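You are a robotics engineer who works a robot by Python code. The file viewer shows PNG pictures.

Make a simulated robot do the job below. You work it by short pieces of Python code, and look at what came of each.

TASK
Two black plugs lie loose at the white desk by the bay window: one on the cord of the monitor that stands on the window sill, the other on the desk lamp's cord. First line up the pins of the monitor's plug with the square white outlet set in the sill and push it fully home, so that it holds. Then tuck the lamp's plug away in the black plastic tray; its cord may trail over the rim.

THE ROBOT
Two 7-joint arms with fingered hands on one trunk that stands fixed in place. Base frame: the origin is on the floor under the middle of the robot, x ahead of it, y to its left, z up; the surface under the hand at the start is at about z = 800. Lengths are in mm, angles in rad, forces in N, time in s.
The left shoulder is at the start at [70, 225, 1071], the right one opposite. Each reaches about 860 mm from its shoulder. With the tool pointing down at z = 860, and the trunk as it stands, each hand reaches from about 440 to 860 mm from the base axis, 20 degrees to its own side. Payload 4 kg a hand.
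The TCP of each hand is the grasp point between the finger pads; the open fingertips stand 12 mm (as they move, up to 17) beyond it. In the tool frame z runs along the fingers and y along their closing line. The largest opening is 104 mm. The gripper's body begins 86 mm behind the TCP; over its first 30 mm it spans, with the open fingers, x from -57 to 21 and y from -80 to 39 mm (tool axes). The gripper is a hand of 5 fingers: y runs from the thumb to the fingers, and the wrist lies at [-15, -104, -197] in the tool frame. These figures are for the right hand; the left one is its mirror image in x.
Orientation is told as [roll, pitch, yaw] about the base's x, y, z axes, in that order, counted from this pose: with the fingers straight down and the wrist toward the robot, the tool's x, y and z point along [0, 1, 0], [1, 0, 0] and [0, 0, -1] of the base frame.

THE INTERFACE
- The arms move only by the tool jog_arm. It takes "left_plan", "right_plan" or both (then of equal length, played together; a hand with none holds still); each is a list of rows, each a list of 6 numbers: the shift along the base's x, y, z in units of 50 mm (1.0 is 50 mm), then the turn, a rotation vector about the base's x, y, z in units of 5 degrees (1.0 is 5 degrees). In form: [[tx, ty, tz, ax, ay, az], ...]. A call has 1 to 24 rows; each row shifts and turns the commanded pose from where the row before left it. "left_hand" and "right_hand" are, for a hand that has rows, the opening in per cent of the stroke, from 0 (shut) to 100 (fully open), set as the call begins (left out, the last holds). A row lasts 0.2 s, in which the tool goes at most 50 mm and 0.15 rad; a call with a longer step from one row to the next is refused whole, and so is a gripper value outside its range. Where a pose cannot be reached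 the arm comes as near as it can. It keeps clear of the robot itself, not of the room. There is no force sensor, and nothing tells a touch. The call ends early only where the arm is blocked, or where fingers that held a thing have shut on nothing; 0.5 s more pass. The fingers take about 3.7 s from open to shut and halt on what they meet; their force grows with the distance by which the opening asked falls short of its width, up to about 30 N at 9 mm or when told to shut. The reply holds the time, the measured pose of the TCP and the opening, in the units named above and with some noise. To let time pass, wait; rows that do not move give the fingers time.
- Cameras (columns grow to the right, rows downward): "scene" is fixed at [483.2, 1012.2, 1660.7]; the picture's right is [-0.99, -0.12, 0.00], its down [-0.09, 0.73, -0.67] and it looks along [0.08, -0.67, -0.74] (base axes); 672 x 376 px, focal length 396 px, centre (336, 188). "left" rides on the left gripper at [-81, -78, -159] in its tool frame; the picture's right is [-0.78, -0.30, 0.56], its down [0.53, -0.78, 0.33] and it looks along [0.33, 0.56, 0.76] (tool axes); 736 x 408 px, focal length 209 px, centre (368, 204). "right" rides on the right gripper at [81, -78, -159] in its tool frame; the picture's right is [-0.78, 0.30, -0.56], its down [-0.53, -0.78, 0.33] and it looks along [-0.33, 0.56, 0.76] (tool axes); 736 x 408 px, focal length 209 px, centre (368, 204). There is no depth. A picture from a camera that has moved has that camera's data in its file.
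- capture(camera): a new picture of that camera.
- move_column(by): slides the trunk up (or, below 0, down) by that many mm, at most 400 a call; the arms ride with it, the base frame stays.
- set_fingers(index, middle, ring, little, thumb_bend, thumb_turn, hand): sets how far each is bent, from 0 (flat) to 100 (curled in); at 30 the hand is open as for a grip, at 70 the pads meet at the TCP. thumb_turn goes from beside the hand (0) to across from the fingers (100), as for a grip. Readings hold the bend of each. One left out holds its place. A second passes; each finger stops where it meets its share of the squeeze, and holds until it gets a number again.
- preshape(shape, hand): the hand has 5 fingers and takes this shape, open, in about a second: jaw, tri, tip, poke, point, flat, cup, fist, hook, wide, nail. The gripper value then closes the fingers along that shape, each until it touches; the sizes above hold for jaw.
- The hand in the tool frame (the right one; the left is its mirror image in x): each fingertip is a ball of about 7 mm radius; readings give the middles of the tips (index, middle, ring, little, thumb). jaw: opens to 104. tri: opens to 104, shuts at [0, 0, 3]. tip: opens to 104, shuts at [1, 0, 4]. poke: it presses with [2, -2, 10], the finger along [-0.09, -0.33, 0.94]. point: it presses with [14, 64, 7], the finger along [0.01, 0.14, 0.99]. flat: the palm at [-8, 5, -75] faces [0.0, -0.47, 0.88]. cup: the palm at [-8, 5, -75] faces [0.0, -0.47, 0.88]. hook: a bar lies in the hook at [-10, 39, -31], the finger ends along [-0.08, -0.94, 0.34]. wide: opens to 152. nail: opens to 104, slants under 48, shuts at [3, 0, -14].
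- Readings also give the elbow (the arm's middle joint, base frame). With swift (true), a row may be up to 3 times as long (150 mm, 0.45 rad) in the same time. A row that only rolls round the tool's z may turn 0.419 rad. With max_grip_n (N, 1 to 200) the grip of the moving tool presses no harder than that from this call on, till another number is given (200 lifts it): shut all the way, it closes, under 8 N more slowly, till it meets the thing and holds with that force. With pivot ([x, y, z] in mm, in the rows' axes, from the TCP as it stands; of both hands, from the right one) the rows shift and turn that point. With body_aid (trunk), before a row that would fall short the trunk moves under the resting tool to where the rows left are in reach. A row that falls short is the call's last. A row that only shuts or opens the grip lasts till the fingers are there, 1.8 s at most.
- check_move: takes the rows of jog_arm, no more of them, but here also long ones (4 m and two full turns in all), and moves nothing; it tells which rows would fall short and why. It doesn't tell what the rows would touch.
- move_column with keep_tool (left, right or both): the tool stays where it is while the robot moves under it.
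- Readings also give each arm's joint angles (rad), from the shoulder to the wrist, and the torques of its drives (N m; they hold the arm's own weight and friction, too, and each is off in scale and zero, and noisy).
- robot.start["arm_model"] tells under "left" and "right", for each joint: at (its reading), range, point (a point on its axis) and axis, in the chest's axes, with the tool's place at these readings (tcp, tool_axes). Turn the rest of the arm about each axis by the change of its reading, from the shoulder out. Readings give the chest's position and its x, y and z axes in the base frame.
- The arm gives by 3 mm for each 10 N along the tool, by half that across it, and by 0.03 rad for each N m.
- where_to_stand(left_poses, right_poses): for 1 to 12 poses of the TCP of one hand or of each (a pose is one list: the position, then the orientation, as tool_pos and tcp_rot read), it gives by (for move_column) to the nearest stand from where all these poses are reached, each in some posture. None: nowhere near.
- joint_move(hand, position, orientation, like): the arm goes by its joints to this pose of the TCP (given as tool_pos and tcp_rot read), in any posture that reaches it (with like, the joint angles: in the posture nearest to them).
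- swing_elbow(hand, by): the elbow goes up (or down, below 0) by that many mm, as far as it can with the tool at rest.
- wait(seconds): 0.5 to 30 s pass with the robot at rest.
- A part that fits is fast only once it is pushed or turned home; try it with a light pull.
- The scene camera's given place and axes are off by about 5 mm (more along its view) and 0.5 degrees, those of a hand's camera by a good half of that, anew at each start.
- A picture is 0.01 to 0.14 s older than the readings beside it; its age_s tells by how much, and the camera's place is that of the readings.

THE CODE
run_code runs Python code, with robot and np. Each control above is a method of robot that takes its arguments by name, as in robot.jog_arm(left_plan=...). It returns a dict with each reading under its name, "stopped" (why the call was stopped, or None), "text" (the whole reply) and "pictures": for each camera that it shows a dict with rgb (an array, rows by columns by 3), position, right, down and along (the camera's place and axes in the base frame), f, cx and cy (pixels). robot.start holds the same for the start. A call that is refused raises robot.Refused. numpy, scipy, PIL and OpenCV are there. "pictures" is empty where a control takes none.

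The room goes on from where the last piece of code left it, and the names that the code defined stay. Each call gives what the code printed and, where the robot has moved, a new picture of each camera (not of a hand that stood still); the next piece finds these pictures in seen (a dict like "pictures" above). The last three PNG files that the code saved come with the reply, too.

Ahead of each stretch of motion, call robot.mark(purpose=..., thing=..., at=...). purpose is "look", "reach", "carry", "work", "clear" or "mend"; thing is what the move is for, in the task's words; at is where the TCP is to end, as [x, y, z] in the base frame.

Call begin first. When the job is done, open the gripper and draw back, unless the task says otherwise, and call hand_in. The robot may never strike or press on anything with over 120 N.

Request:
begin()

```text
The code runs in /workdir/runs/start0.
clock: 0.0
left_tool_pos: [334.4, 512.1, 1128.4]
left_tcp_rot: [0.001, 0.001, 0.0]
left_finger_gap: 103.8
left_shape: jaw
left_bend: [30.0, 30.0, 30.0, 30.0, 30.0, 97.0]
left_fingertips: [[-5.5, 57.2, 2.2], [10.6, 58.5, 4.4], [28.0, 59.5, -0.7], [43.5, 57.1, -19.5], [-0.5, -59.2, 2.5]]
left_joint angles: [-0.29, 1.484, 1.321, 1.815, 1.614, -1.957, 0.173]
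left_joint torques: [3.87, 12.98, 4.85, -0.09, -0.06, 0.77, -0.1]
left_elbow: [72.6, 554.0, 1059.9]
right_tool_pos: [555.7, 68.6, 1070.4]
right_tcp_rot: [-0.001, 0.001, 0.0]
right_finger_gap: 103.7
right_shape: jaw
right_bend: [30.0, 30.0, 30.0, 30.0, 30.0, 97.0]
right_fingertips: [[6.4, 58.2, 3.2], [-10.8, 58.8, 3.7], [-28.1, 59.5, -0.5], [-43.0, 57.0, -19.0], [-0.2, -59.1, 1.9]]
right_joint angles: [1.983, 0.108, -1.485, 1.422, -1.808, 1.595, -1.84]
right_joint torques: [15.67, 1.57, 6.79, -3.26, -0.5, 0.18, 0.03]
right_elbow: [369.0, -239.6, 1206.2]
trunk travel left (down, up): [-566.0, 374.0]
chest position: [-0.8, -0.1, 1071.8]
chest axes: [[1.0, 0.0004, -0.0001], [-0.0004, 1.0, -0.0002], [0.0001, 0.0002, 1.0]]
at 0 s; pictures: scene, right, left
```

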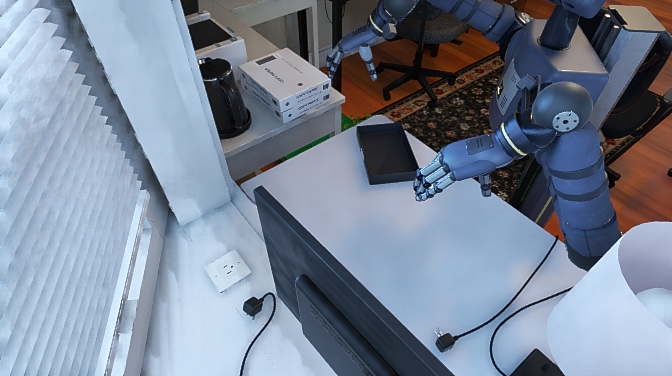

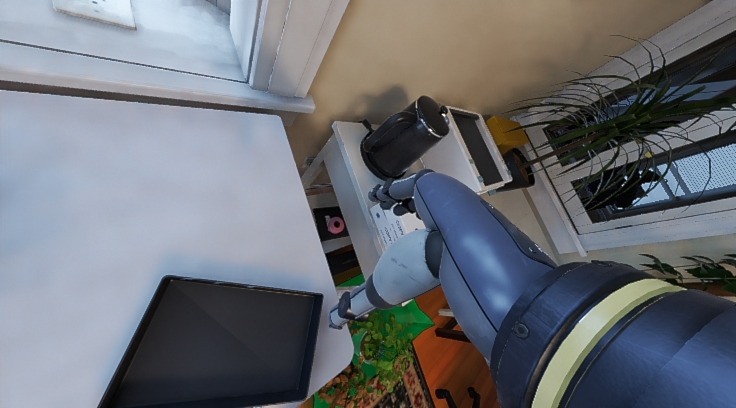

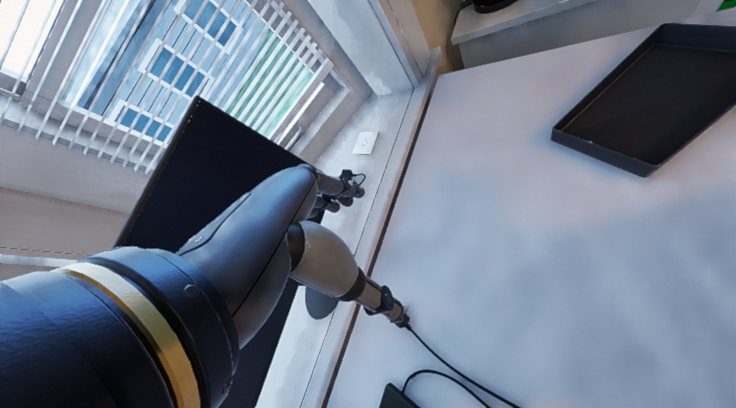

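```python
from PIL import Image
import json
print(robot.start.keys())
for k,v in robot.start.items():
    if k not in ('pictures','text'): print(k, v)
for c,p in robot.start['pictures'].items():
    print(c,{k:(v if k!='rgb' else v.shape) for k,v in p.items()})
def crop(p,box,s,name):
    im=Image.fromarray(np.asarray(p['rgb']).astype(np.uint8)).crop(box)
    im=im.resize((im.width*s,im.height*s),Image.BICUBIC); im.save(name)
P0=robot.start['pictures']
crop(P0['scene'],(180,220,320,376),6,'a.png')
crop(P0['scene'],(400,220,600,376),5,'b.png')
crop(P0['left'],(300,100,420,220),8,'c.png')
```

```text
dict_keys(['stopped', 'text', 'clock', 'left_tool_pos', 'left_tcp_rot', 'left_finger_gap', 'left_shape', 'left_bend', 'left_fingertips', 'left_joint angles', 'left_joint torques', 'left_elbow', 'right_tool_pos', 'right_tcp_rot', 'right_finger_gap', 'right_shape', 'right_bend', 'right_fingertips', 'right_joint angles', 'right_joint torques', 'right_elbow', 'trunk travel left (down, up)', 'chest position', 'chest axes', 'pictures', 'arm_model'])
stopped None
clock 0.0
left_tool_pos [334.4, 512.1, 1128.4]
left_tcp_rot [0.001, 0.001, 0.0]
left_finger_gap 103.8
left_shape jaw
left_bend [30.0, 30.0, 30.0, 30.0, 30.0, 97.0]
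left_fingertips [[-5.5, 57.2, 2.2], [10.6, 58.5, 4.4], [28.0, 59.5, -0.7], [43.5, 57.1, -19.5], [-0.5, -59.2, 2.5]]
left_joint angles [-0.29, 1.484, 1.321, 1.815, 1.614, -1.957, 0.173]
left_joint torques [3.87, 12.98, 4.85, -0.09, -0.06, 0.77, -0.1]
left_elbow [72.6, 554.0, 1059.9]
right_tool_pos [555.7, 68.6, 1070.4]
right_tcp_rot [-0.001, 0.001, 0.0]
right_finger_gap 103.7
right_shape jaw
right_bend [30.0, 30.0, 30.0, 30.0, 30.0, 97.0]
right_fingertips [[6.4, 58.2, 3.2], [-10.8, 58.8, 3.7], [-28.1, 59.5, -0.5], [-43.0, 57.0, -19.0], [-0.2, -59.1, 1.9]]
right_joint angles [1.983, 0.108, -1.485, 1.422, -1.808, 1.595, -1.84]
right_joint torques [15.67, 1.57, 6.79, -3.26, -0.5, 0.18, 0.03]
right_elbow [369.0, -239.6, 1206.2]
trunk travel left (down, up) [-566.0, 374.0]
chest position [-0.8, -0.1, 1071.8]
chest axes [[1.0, 0.0004, -0.0001], [-0.0004, 1.0, -0.0002], [0.0001, 0.0002, 1.0]]
arm_model {'left': {'at': [-0.28938, 1.48353, 1.32104, 1.81584, 1.61426, -1.95582, 0.17244], 'range': [[-1.15192, 2.96706], [-0.40143, 2.56563], [-2.56563, 2.56563], [0.03491, 2.51327], [-2.86234, 2.86234], [-2.00713, 2.00713], [-3.00197, 3.00197]], 'point': [[69.8, 154.7, 0.1], [69.8, 224.7, 0.1], [67.4, 323.4, -8.1], [71.9, 555.2, -10.3], [123.8, 559.1, 76.5], [229.8, 525.3, 255.6], [262.9, 525.4, 211.7]], 'axis': [[0.0, -1.0, -0.0002], [0.9584, 0.0001, -0.2853], [0.0249, -0.9962, 0.0833], [0.8585, -0.0214, -0.5124], [-0.503, 0.1599, -0.8494], [-0.1373, -0.985, -0.1041], [-0.6019, -0.0005, 0.7985]], 'slides': [False, False, False, False, False, False, False], 'tcp': [334.3, 510.5, 58.3], 'tool_axes': [[0.0003, 1.0, 0.0008], [1.0, -0.0003, 0.0001], [0.0001, 0.0008, -1.0]]}, 'right': {'at': [1.98322, 0.10786, -1.48475, 1.42279, -1.80851, 1.59523, -1.83923], 'range': [[-1.15192, 2.96706], [-0.40143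, 2.56563], [-2.56563, 2.56563], [0.03491, 2.51327], [-2.86234, 2.86234], [-2.00713, 2.00713], [-3.00197, 3.00197]], 'point': [[69.8, -155.3, 0.0], [69.8, -225.3, 0.0], [160.0, -235.9, 39.5], [371.7, -241.0, 134.0], [409.1, -150.5, 159.3], [450.7, 52.7, 197.2], [483.8, 52.7, 153.2]], 'axis': [[0.0, -1.0, -0.0002], [0.401, 0.0002, -0.9161], [0.9108, -0.1078, 0.3986], [-0.408, -0.0857, 0.909], [0.1975, 0.9637, 0.1795], [-0.7702, 0.2658, -0.5797], [0.6014, 0.0002, -0.7989]], 'slides': [False, False, False, False, False, False, False], 'tcp': [555.1, 67.7, -0.1], 'tool_axes': [[0.0003, 1.0, 0.0005], [1.0, -0.0003, -0.0005], [-0.0005, 0.0005, -1.0]]}}
scene {'position': array([ 483.2, 1012.2, 1660.7]), 'right': array([-0.9926, -0.1214,  0.    ]), 'down': array([-0.0898,  0.7344, -0.6727]), 'along': array([ 0.0817, -0.6677, -0.7399]), 'f': 395.8, 'cx': 336.0, 'cy': 188.0, 'age_s': 0.092, 'rgb': (376, 672, 3)}
right {'position': array([ 478.8,  149.7, 1230.3]), 'right': array([ 0.2954, -0.7767,  0.5562]), 'down': array([-0.7765, -0.5344, -0.3339]), 'along': array([ 0.5567, -0.3332, -0.761 ]), 'f': 208.7, 'cx': 368.0, 'cy': 204.0, 'age_s': 0.056, 'rgb': (408, 736, 3)}
left {'position': array([ 255.3,  429.1, 1288.7]), 'right': array([-0.2966, -0.7761, -0.5566]), 'down': array([-0.777 ,  0.5349, -0.3317]), 'along': array([ 0.5551,  0.3341, -0.7617]), 'f': 208.7, 'cx': 368.0, 'cy': 204.0, 'age_s': 0.022, 'rgb': (408, 736, 3)}
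at 0 s; pictures: a.png, b.png, c.png
```

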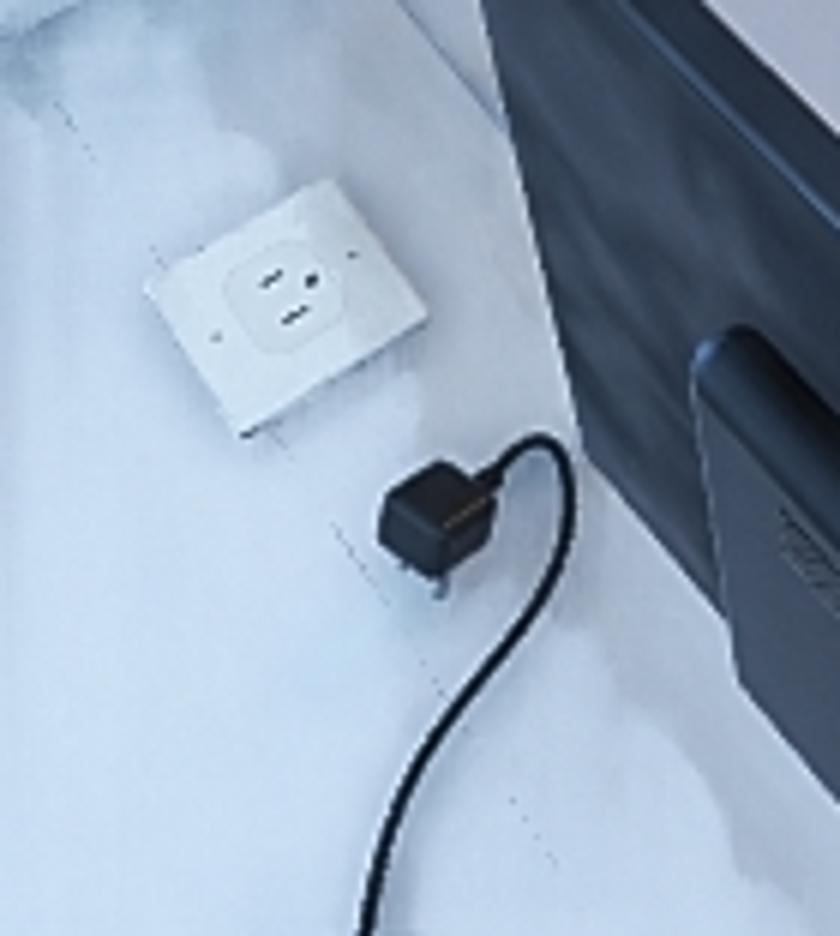

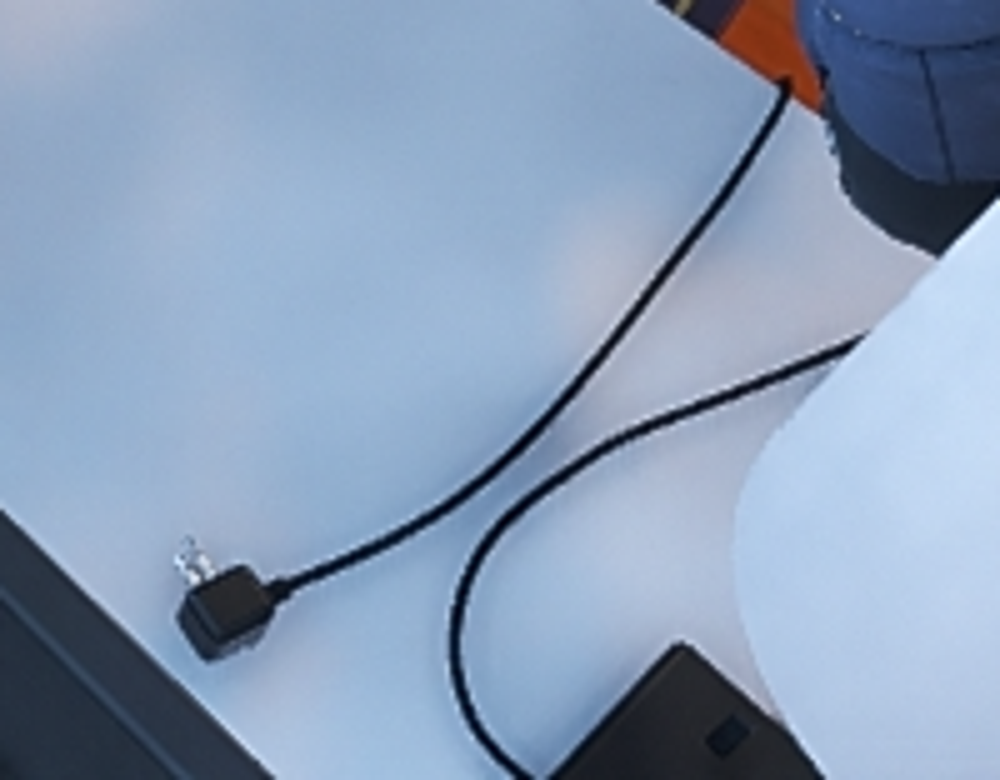

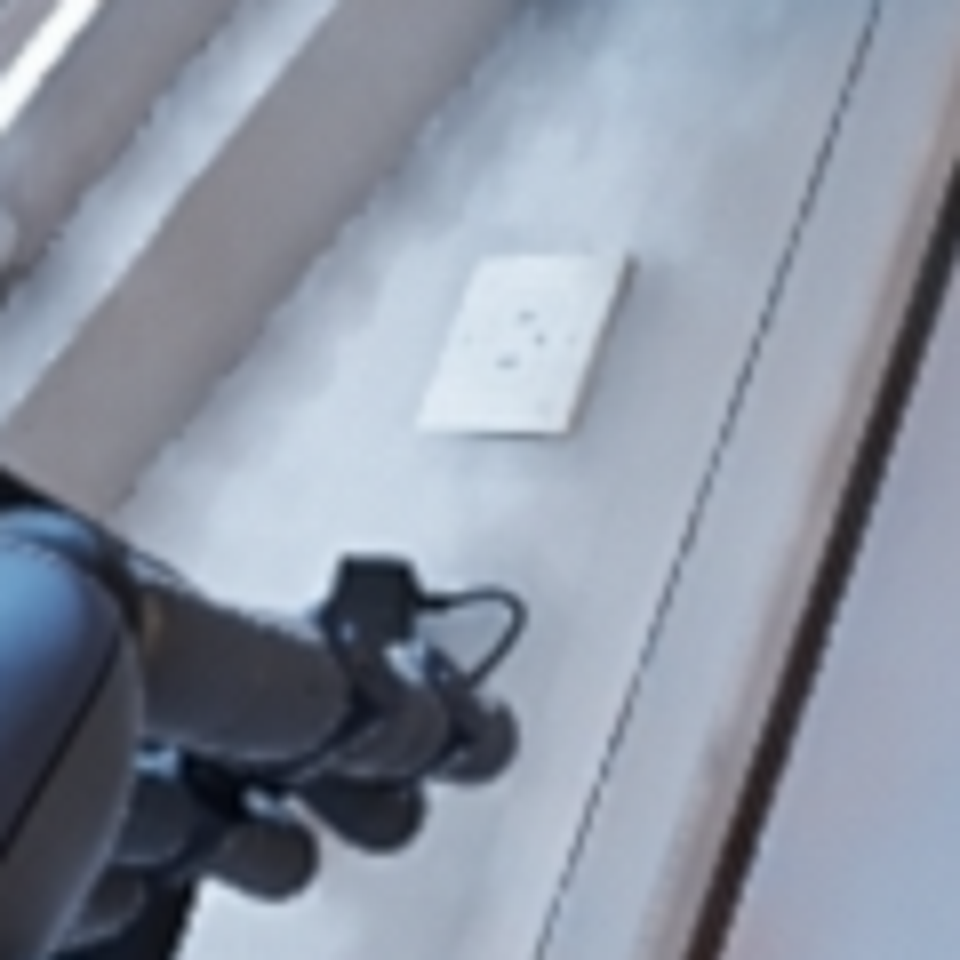

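```python
def ray(p,u,v):
    d=np.array(p['along'])+np.array(p['right'])*(u-p['cx'])/p['f']+np.array(p['down'])*(v-p['cy'])/p['f']
    return np.array(p['position'],float), d/np.linalg.norm(d)
def onz(p,u,v,z):
    o,d=ray(p,u,v); return o+d*(z-o[2])/d[2]
def proj(p,X):
    X=np.asarray(X,float); r=X-np.array(p['position'])
    z=r@np.array(p['along'])
    return np.stack([p['cx']+p['f']*(r@np.array(p['right']))/z, p['cy']+p['f']*(r@np.array(p['down']))/z],-1)
def tri(*obs):
    A=np.zeros((3,3));b=np.zeros(3)
    for p,u,v in obs:
        o,d=ray(p,u,v);M=np.eye(3)-np.outer(d,d);A+=M;b+=M@o
    X=np.linalg.solve(A,b)
    return X,[np.round(proj(p,X)-[u,v],1) for p,u,v in obs]
def avgcap(c,n=8):
    ps=[robot.capture(camera=c)['pictures'][c] for i in range(n)]
    q=dict(ps[0]); q['rgb']=np.mean([np.asarray(p['rgb'],float) for p in ps],0)
    for k in ('position','right','down','along'): q[k]=np.mean([p[k] for p in ps],0)
    return q
np.set_printoptions(precision=3,suppress=True,linewidth=150)
S0=avgcap('scene');L0=avgcap('left');R0=avgcap('right')
s=lambda x,y:(S0,180+x/6,220+y/6)
l=lambda x,y:(L0,300+x/8,100+y/8)
print('corner far-right',tri(s(143,288),l(483,258)))
print('corner near-right',tri(s(328,178),l(630,255)))
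print('corner near-left',tri(s(428,315),l(565,432)))
print('corner far-left',tri(s(240,433),l(415,430)))
print('ground',tri(s(311,280),l(540,339)))
print('slot1',tri(s(272,279),l(527,317)))
print('slot2',tri(s(294,317),l(507,362)))
print('cord exit',tri(s(485,482),l(425,601)))
crop(S0,(230,280,290,330),16,'a.png')
crop(S0,(420,315,480,365),16,'b.png')
crop(R0,(0,0,320,130),4,'c.png')
```

```text
corner far-right (array([857.155, 559.108, 834.071]), [array([-0.3, -0.5]), array([0. , 0.4])])
corner near-right (array([797.436, 502.288, 835.65 ]), [array([0. , 0.1]), array([ 0., -0.])])
corner near-left (array([740.489, 558.495, 834.789]), [array([-0.1, -0.1]), array([0. , 0.2])])
corner far-left (array([797.33 , 617.232, 835.863]), [array([-0.1, -0.1]), array([0. , 0.1])])
ground (array([789.73 , 550.457, 837.565]), [array([-0.1, -0.1]), array([0. , 0.1])])
slot1 (array([805.515, 551.546, 837.316]), [array([-0.1, -0.2]), array([0. , 0.2])])
slot2 (array([791.501, 567.302, 837.569]), [array([-0.1, -0.1]), array([0. , 0.1])])
cord exit (array([696.175, 632.913, 852.165]), [array([-0.2, -0.2]), array([0. , 0.2])])
at 0 s; pictures: a.png, b.png, c.png
```

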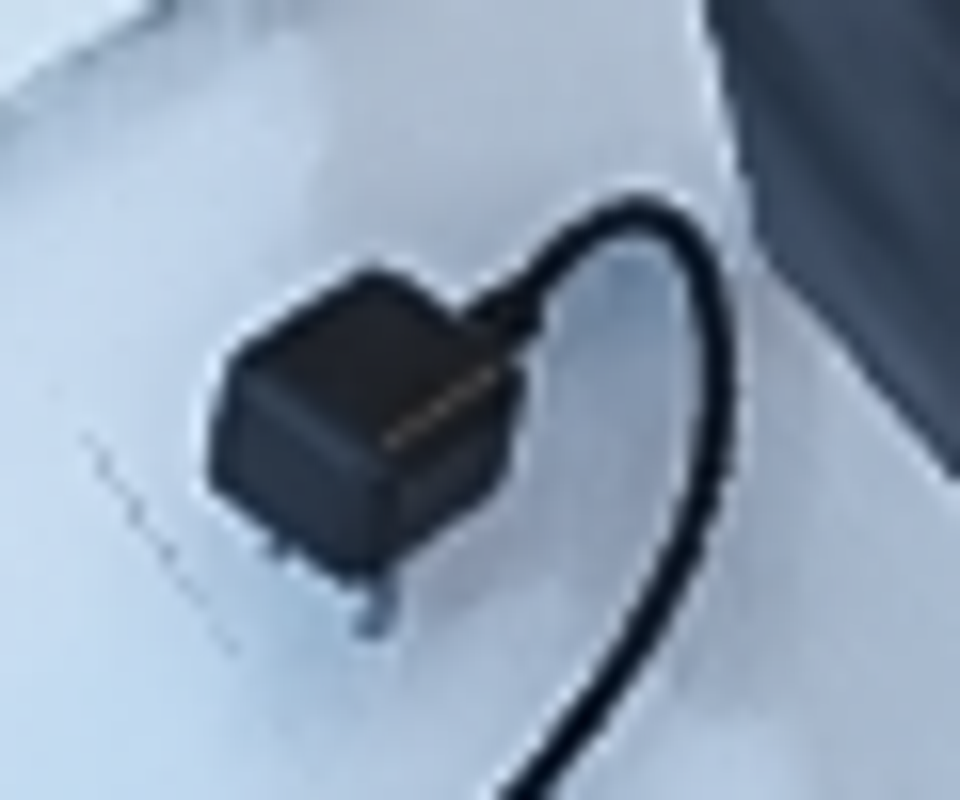

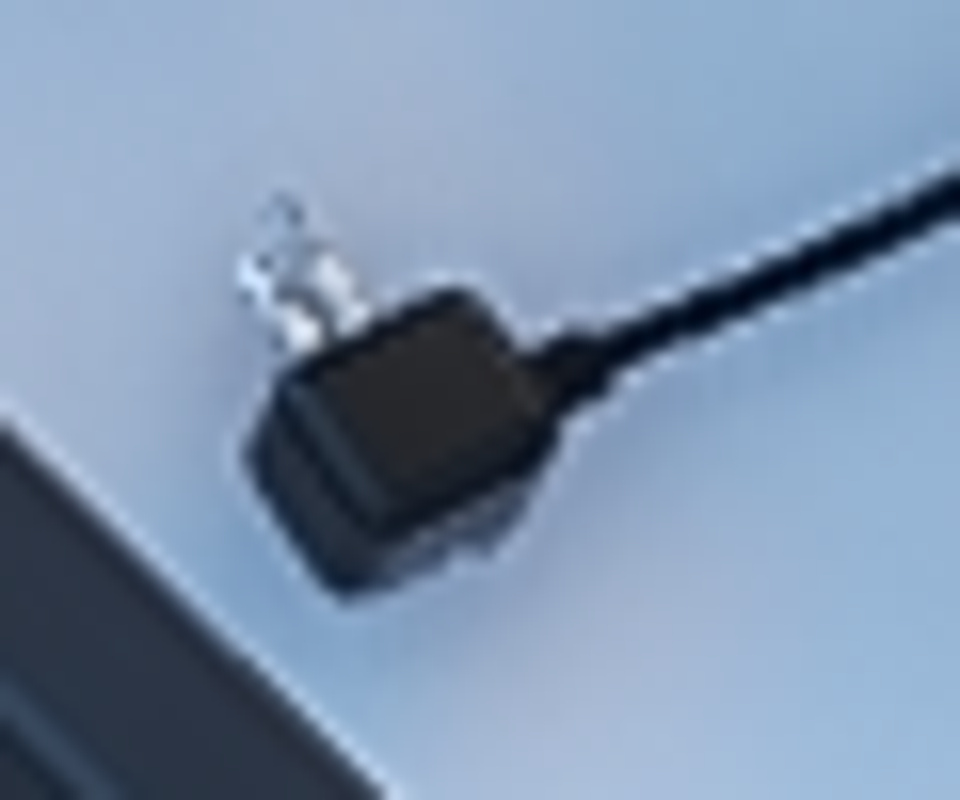

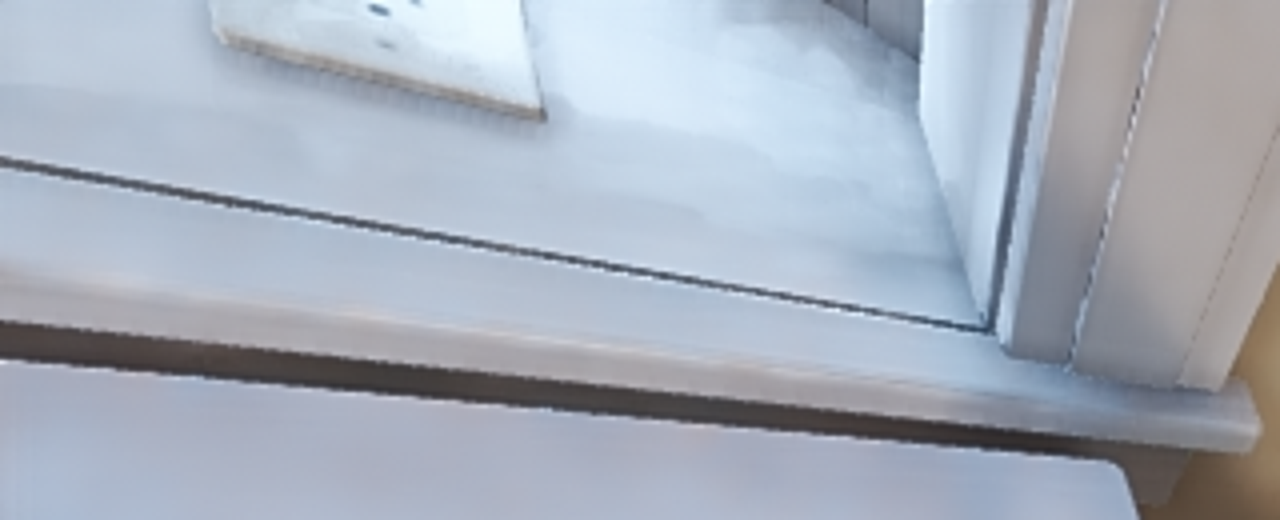

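```python
import cv2
print('mon top right',tri((S0,259,187),(L0,197,96)))
print('tray near-left? ',tri((S0,369,178),(L0,553,128),(R0,99,408)))
print('tray a',tri((S0,357,126),(L0,662,24),(R0,164,276)))
print('tray b',tri((S0,401,122),(R0,323,293)))
print('tray c',tri((S0,419,172),(L0,651,167)))
print('tray d',tri((S0,369,178),(L0,553,128)))
print('outlet nr',tri(s(328,178),l(630,255),(R0,543/4,110/4)))
print('outlet nl',tri(s(428,315),l(565,432),(R0,213/4,27/4)))
print('ground',tri(s(311,280),l(540,339),(R0,379/4,9/4)))
def ortho(p,z,x0,x1,y0,y1,res=1.0,name=None,grid=100):
    xs=np.arange(x1,x0,-res); ys=np.arange(y1,y0,-res)
    X,Y=np.meshgrid(xs,ys,indexing='ij')
    Pn=np.stack([X,Y,np.full_like(X,z)],-1)
    uv=proj(p,Pn)-0.5
    im=cv2.remap(np.asarray(p['rgb']).astype(np.uint8),uv[...,0].astype(np.float32),uv[...,1].astype(np.float32),cv2.INTER_CUBIC)
    im[((Pn-p['position'])@p['along'])<0]=0
    im=np.ascontiguousarray(im)
    if grid:
        for x in np.arange(np.ceil(x0/grid)*grid,x1,grid):
            r=int(round((x1-x)/res)); cv2.line(im,(0,r),(im.shape[1],r),(255,255,0),1); cv2.putText(im,'x%d'%x,(2,r-2),0,0.4,(255,0,0))
        for y in np.arange(np.ceil(y0/grid)*grid,y1,grid):
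            c=int(round((y1-y)/res)); cv2.line(im,(c,0),(c,im.shape[0]),(255,255,0),1); cv2.putText(im,'y%d'%y,(c+2,12),0,0.4,(255,0,0))
    if name: Image.fromarray(im).save(name)
    return im
ortho(S0,800,0,1050,0,1050,1.,'a.png')
ortho(L0,800,0,1050,0,1050,1.,'b.png')
crop(S0,(0,0,672,376),2,'c.png')
```

```text
mon top right (array([ 637.517,  649.697, 1246.164]), [array([0. , 0.1]), array([-0.1, -0.1])])
tray near-left?  (array([439.071, 215.936, 879.471]), [array([17.3, -9.8]), array([21.4,  2.2]), array([ 27. , -98.5])])
tray a (array([484.289, 168.888, 991.753]), [array([16.9, -1.4]), array([-59.5,   8.7]), array([33.1,  4.3])])
tray b (array([463.457,  66.368, 955.747]), [array([-18.8,  -9.1]), array([-39.6,  46.5])])
tray c (array([343.117, 181.606, 843.094]), [array([-0.3, -0.3]), array([-0.1,  0.9])])
tray d (array([485.913, 209.236, 829.933]), [array([-0.4, -0.7]), array([-0.3,  1.3])])
outlet nr (array([796.901, 502.551, 836.115]), [array([0.2, 0.1]), array([-0.1,  0. ]), array([0.4, 0. ])])
outlet nl (array([738.459, 559.453, 837.196]), [array([ 0.4, -0.2]), array([-0.4,  0.4]), array([2.1, 0.7])])
ground (array([788.181, 551.188, 839.211]), [array([ 0.3, -0.1]), array([-0.3,  0.3]), array([1.3, 0.4])])
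at 0 s; pictures: a.png, b.png, c.png
```

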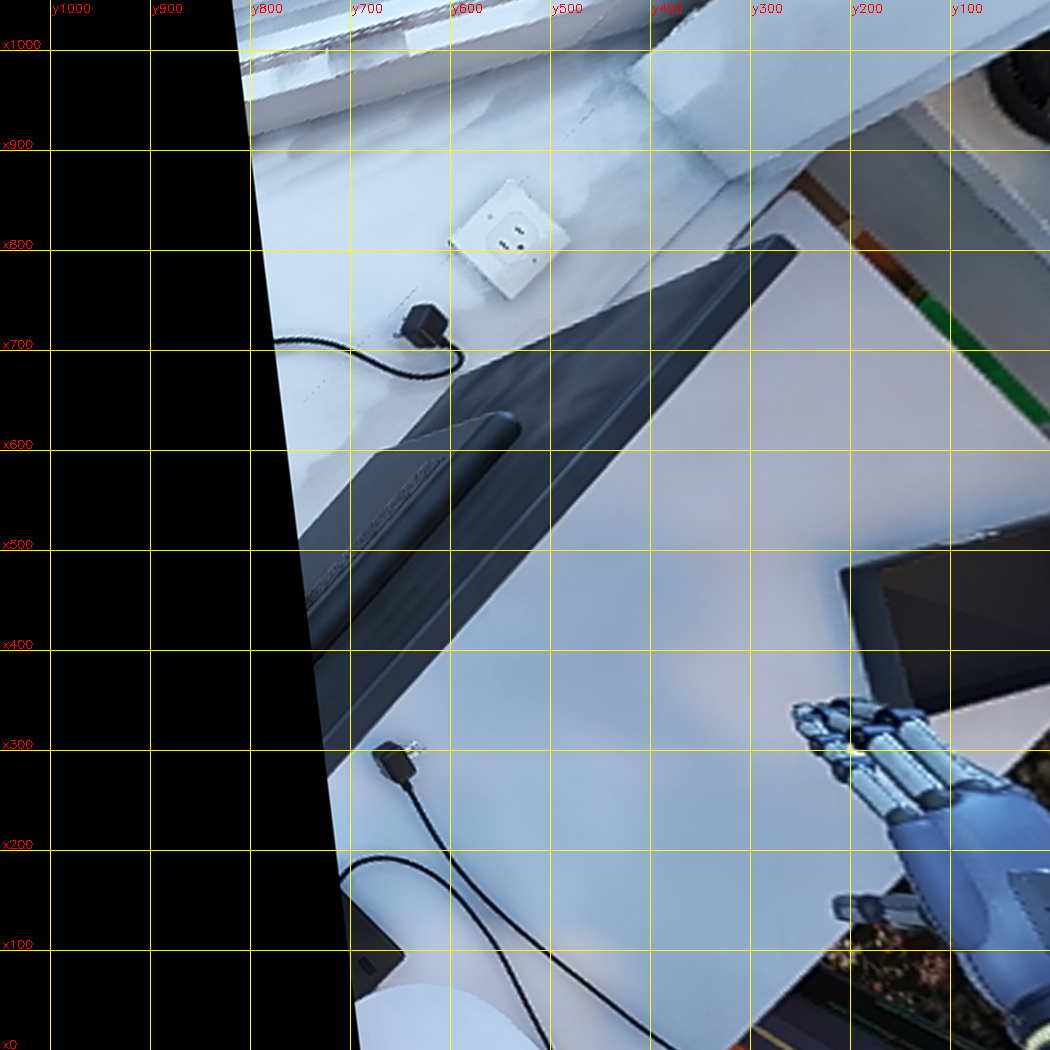

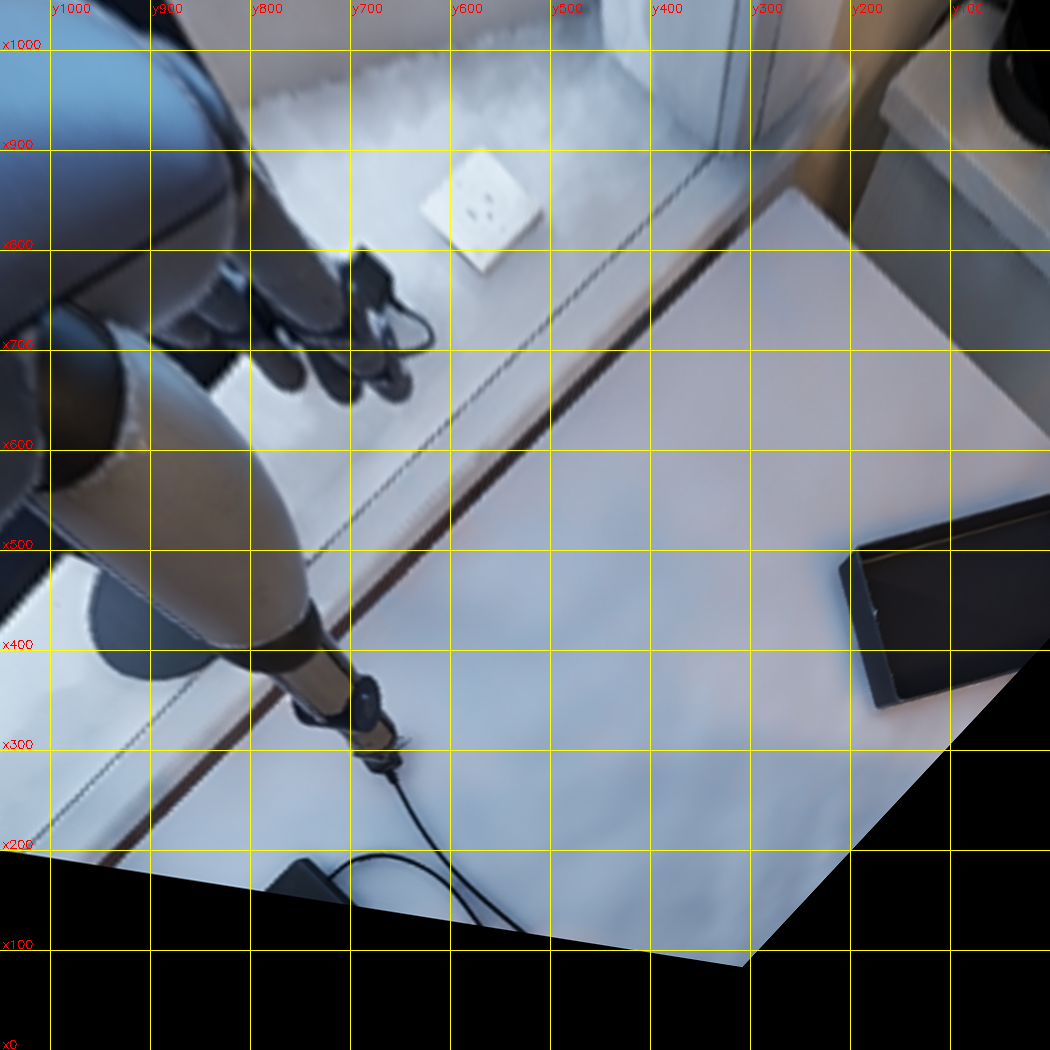

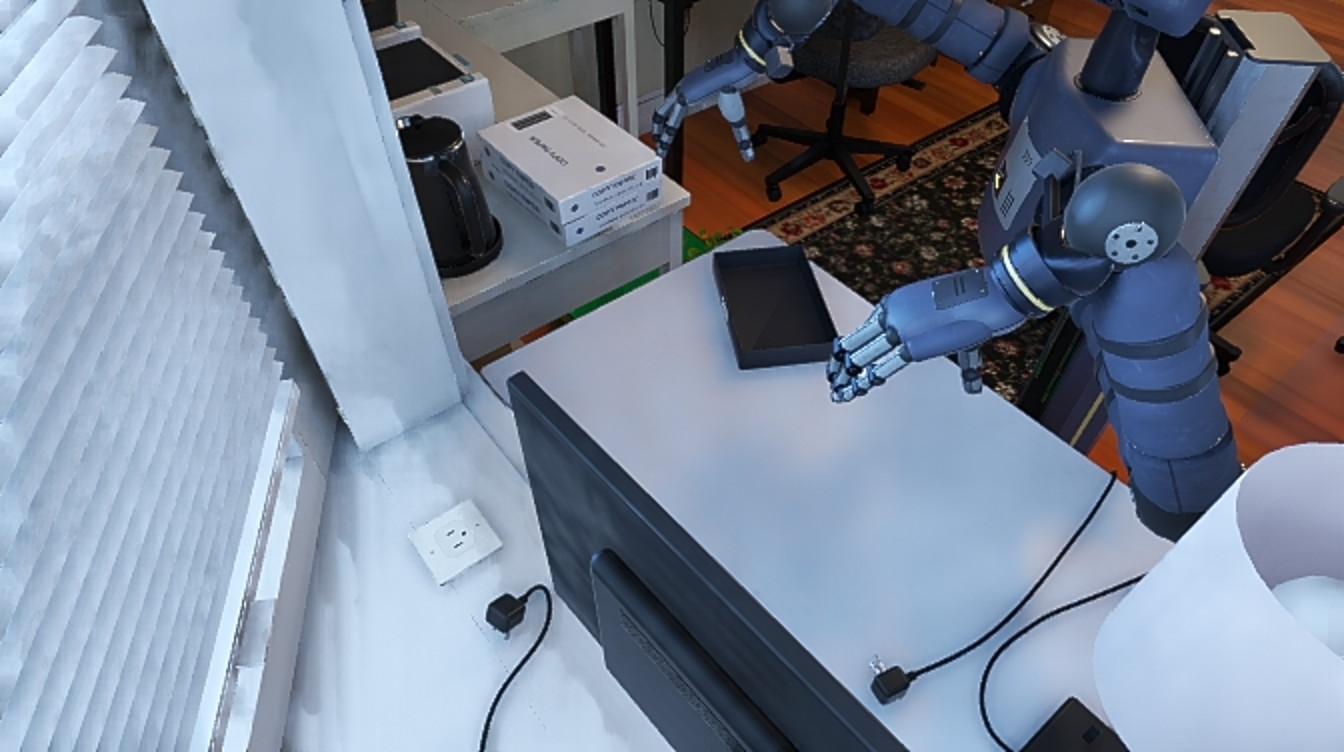

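```python
crop(S0,(400,55,620,215),6,'a.png')
crop(S0,(315,0,455,100),8,'b.png')
crop(L0,(100,60,460,408),3,'c.png')
```

```text
at 0 s; pictures: a.png, b.png, c.png
```

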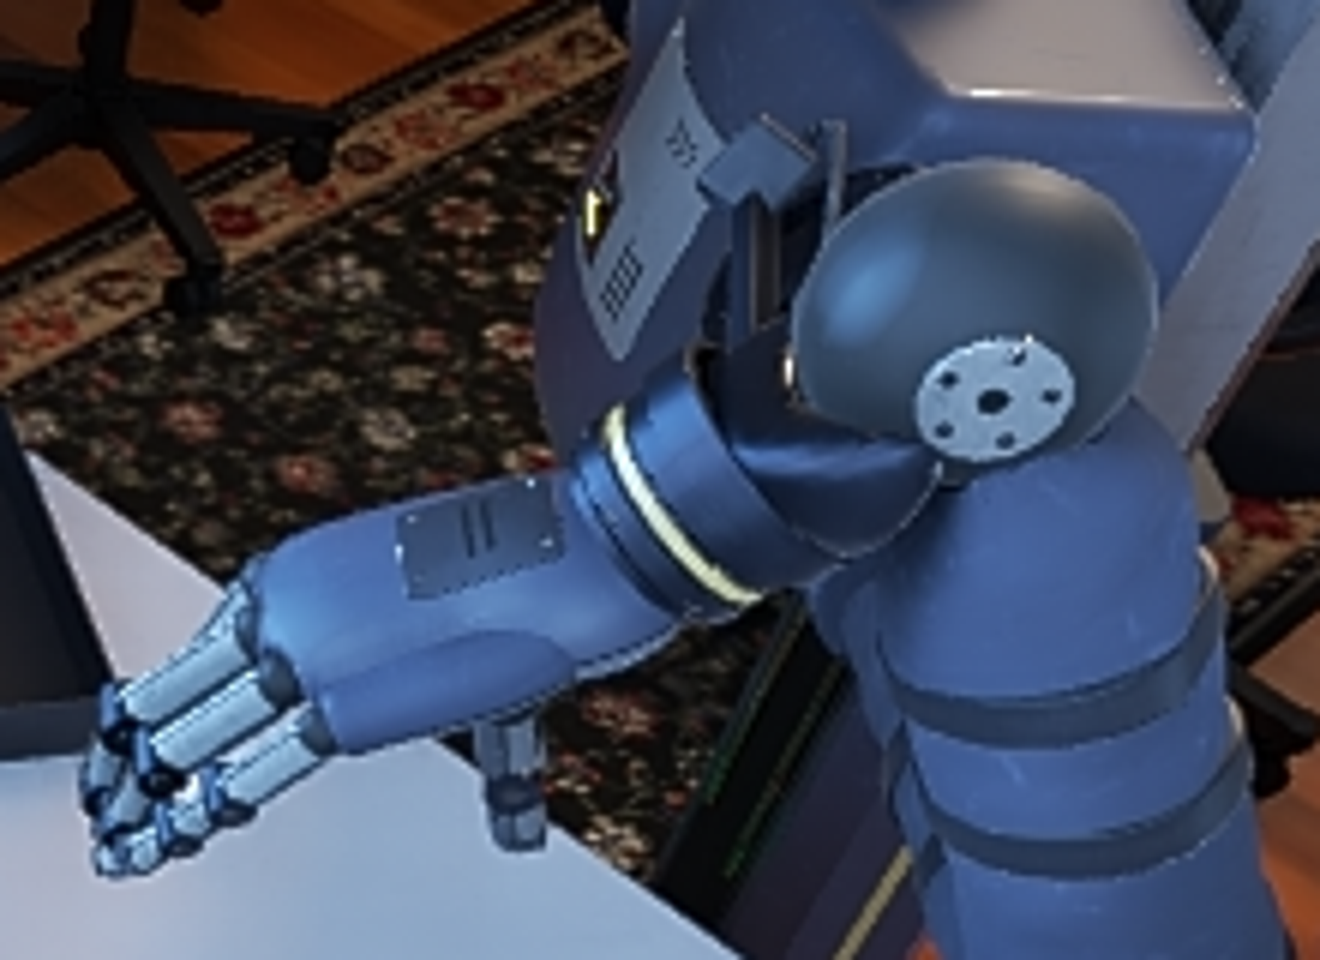

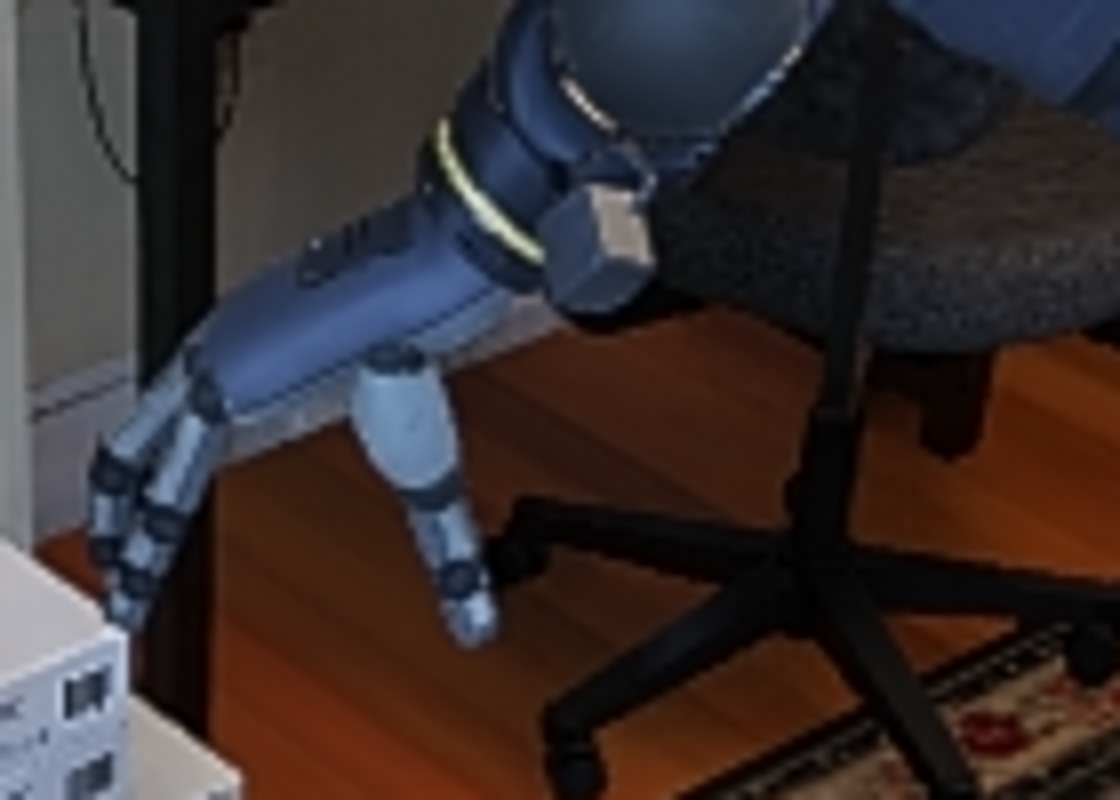

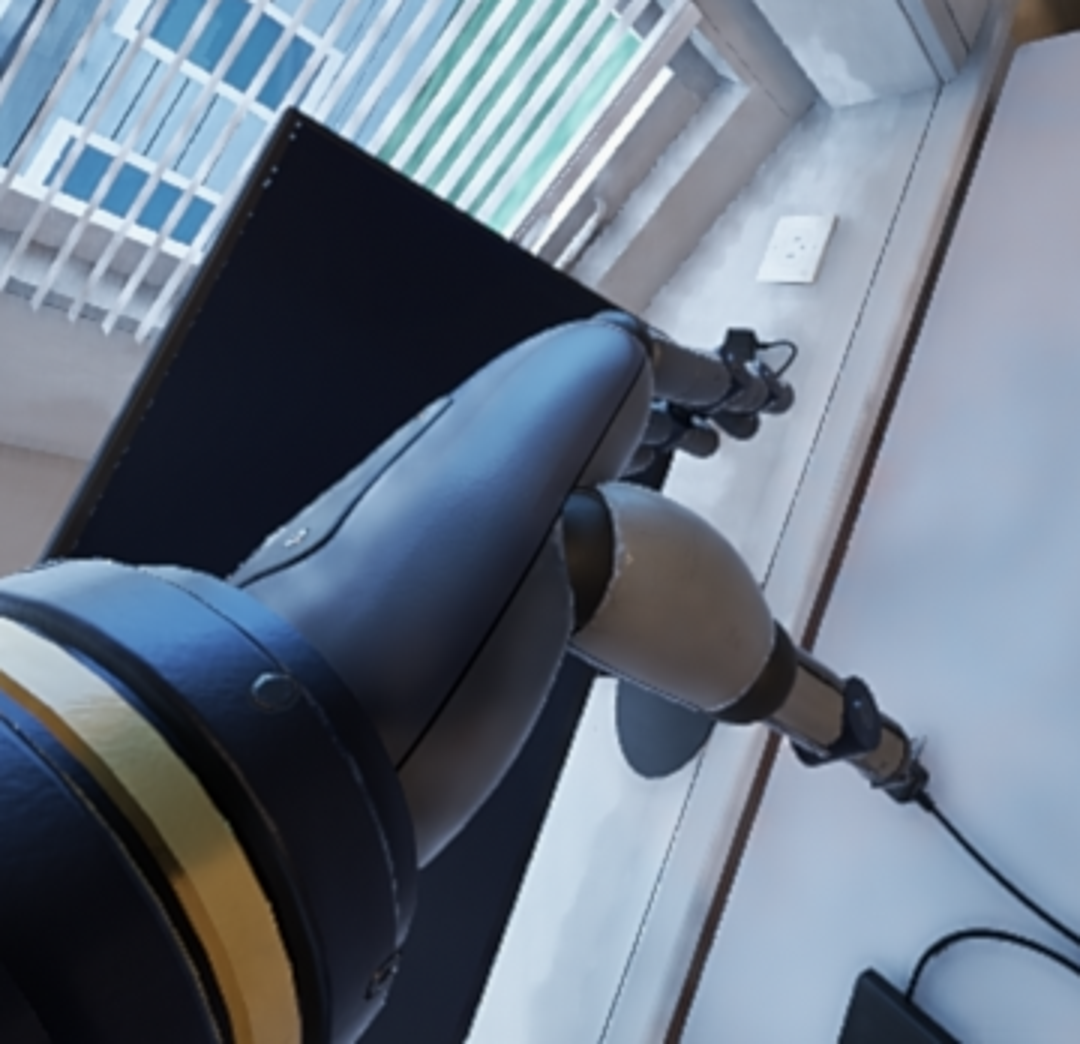

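```python
from scipy.spatial.transform import Rotation as Rot
from scipy.optimize import least_squares
lc=lambda x,y:(100+x/3,60+y/3)
def plane_n(p,a,b):
    o,d1=ray(p,*a);_,d2=ray(p,*b);n=np.cross(d1,d2);return o,n/np.linalg.norm(n)
o1,n1=plane_n(L0,lc(293,107),lc(615,308)); o2,n2=plane_n(S0,(254,191),(277,295))
d=np.cross(n1,n2);print('right edge dir',d/np.linalg.norm(d))
# top edge
o3,n3=plane_n(L0,lc(285,110),lc(42,557)); d=np.cross(n3,[0,0,1]);print('top dir',np.degrees(np.arctan2(d[1],d[0])))
o4,n4=plane_n(L0,lc(595,678),lc(467,1040)); d=np.cross(n4,[0,0,1]);print('bottom dir',np.degrees(np.arctan2(d[1],d[0])))
print('top front',onz(S0,262,185.5,1246),'top back',onz(S0,254,189.5,1246),'top front 2',onz(S0,455,376,1246))
o,d=ray(S0,277,295); t=((o1-o)@n1)/(d@n1); print('bottom back',o+t*d)
for z in (880,900,920,940): print(z,onz(S0,277,295,z),onz(L0,*lc(672,455),z),onz(L0,*lc(595,678),z))
print('sill corner',tri((S0,180.5,225.5),(L0,*lc(830,107))),tri((S0,231,201),(L0,*lc(940,84)),(R0,988/4,330/4)))
print('desk corner',tri((S0,241,184),(L0,*lc(1018,45)),(R0,1120/4,462/4)))
a=ortho(S0,876,670,750,610,690,0.1,None,10); b=ortho(L0,876,670,750,610,690,0.1,None,10)
Image.fromarray(np.hstack([a,b])).save('a.png')
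a=ortho(S0,837,730,870,490,630,0.2,None,20); b=ortho(L0,837,730,870,490,630,0.2,None,20)
Image.fromarray(np.hstack([a,b])).save('b.png')
a=ortho(S0,830,240,340,620,720,0.125,'c.png',10)
```

```text
right edge dir [ 0.002  0.009 -1.   ]
top dir -42.073464261443014
bottom dir -41.59954463452568
top front [ 634.19   645.985 1246.   ] top back [ 643.507  654.855 1246.   ] top front 2 [ 381.666  873.095 1246.   ]
bottom back [645.457 655.852 932.501]
880 [657.155 630.16  880.   ] [622.012 751.17  880.   ] [457.164 893.999 880.   ]
900 [652.699 639.947 900.   ] [604.067 735.409 900.   ] [447.286 871.249 900.   ]
920 [648.243 649.734 920.   ] [586.122 719.648 920.   ] [437.408 848.499 920.   ]
940 [643.786 659.521 940.   ] [568.176 703.887 940.   ] [427.529 825.749 940.   ]
sill corner (array([959.155, 446.623, 833.704]), [array([0.1, 0.3]), array([ 0. , -0.2])]) (array([857.565, 343.472, 829.736]), [array([-0.3, -0.6]), array([0.3, 0.9]), array([ 0.1, -0.6])])
desk corner (array([857.089, 259.798, 806.74 ]), [array([-0.1,  0. ]), array([0.3, 0. ]), array([-0. , -0.3])])
at 0 s; pictures: a.png, b.png, c.png
```

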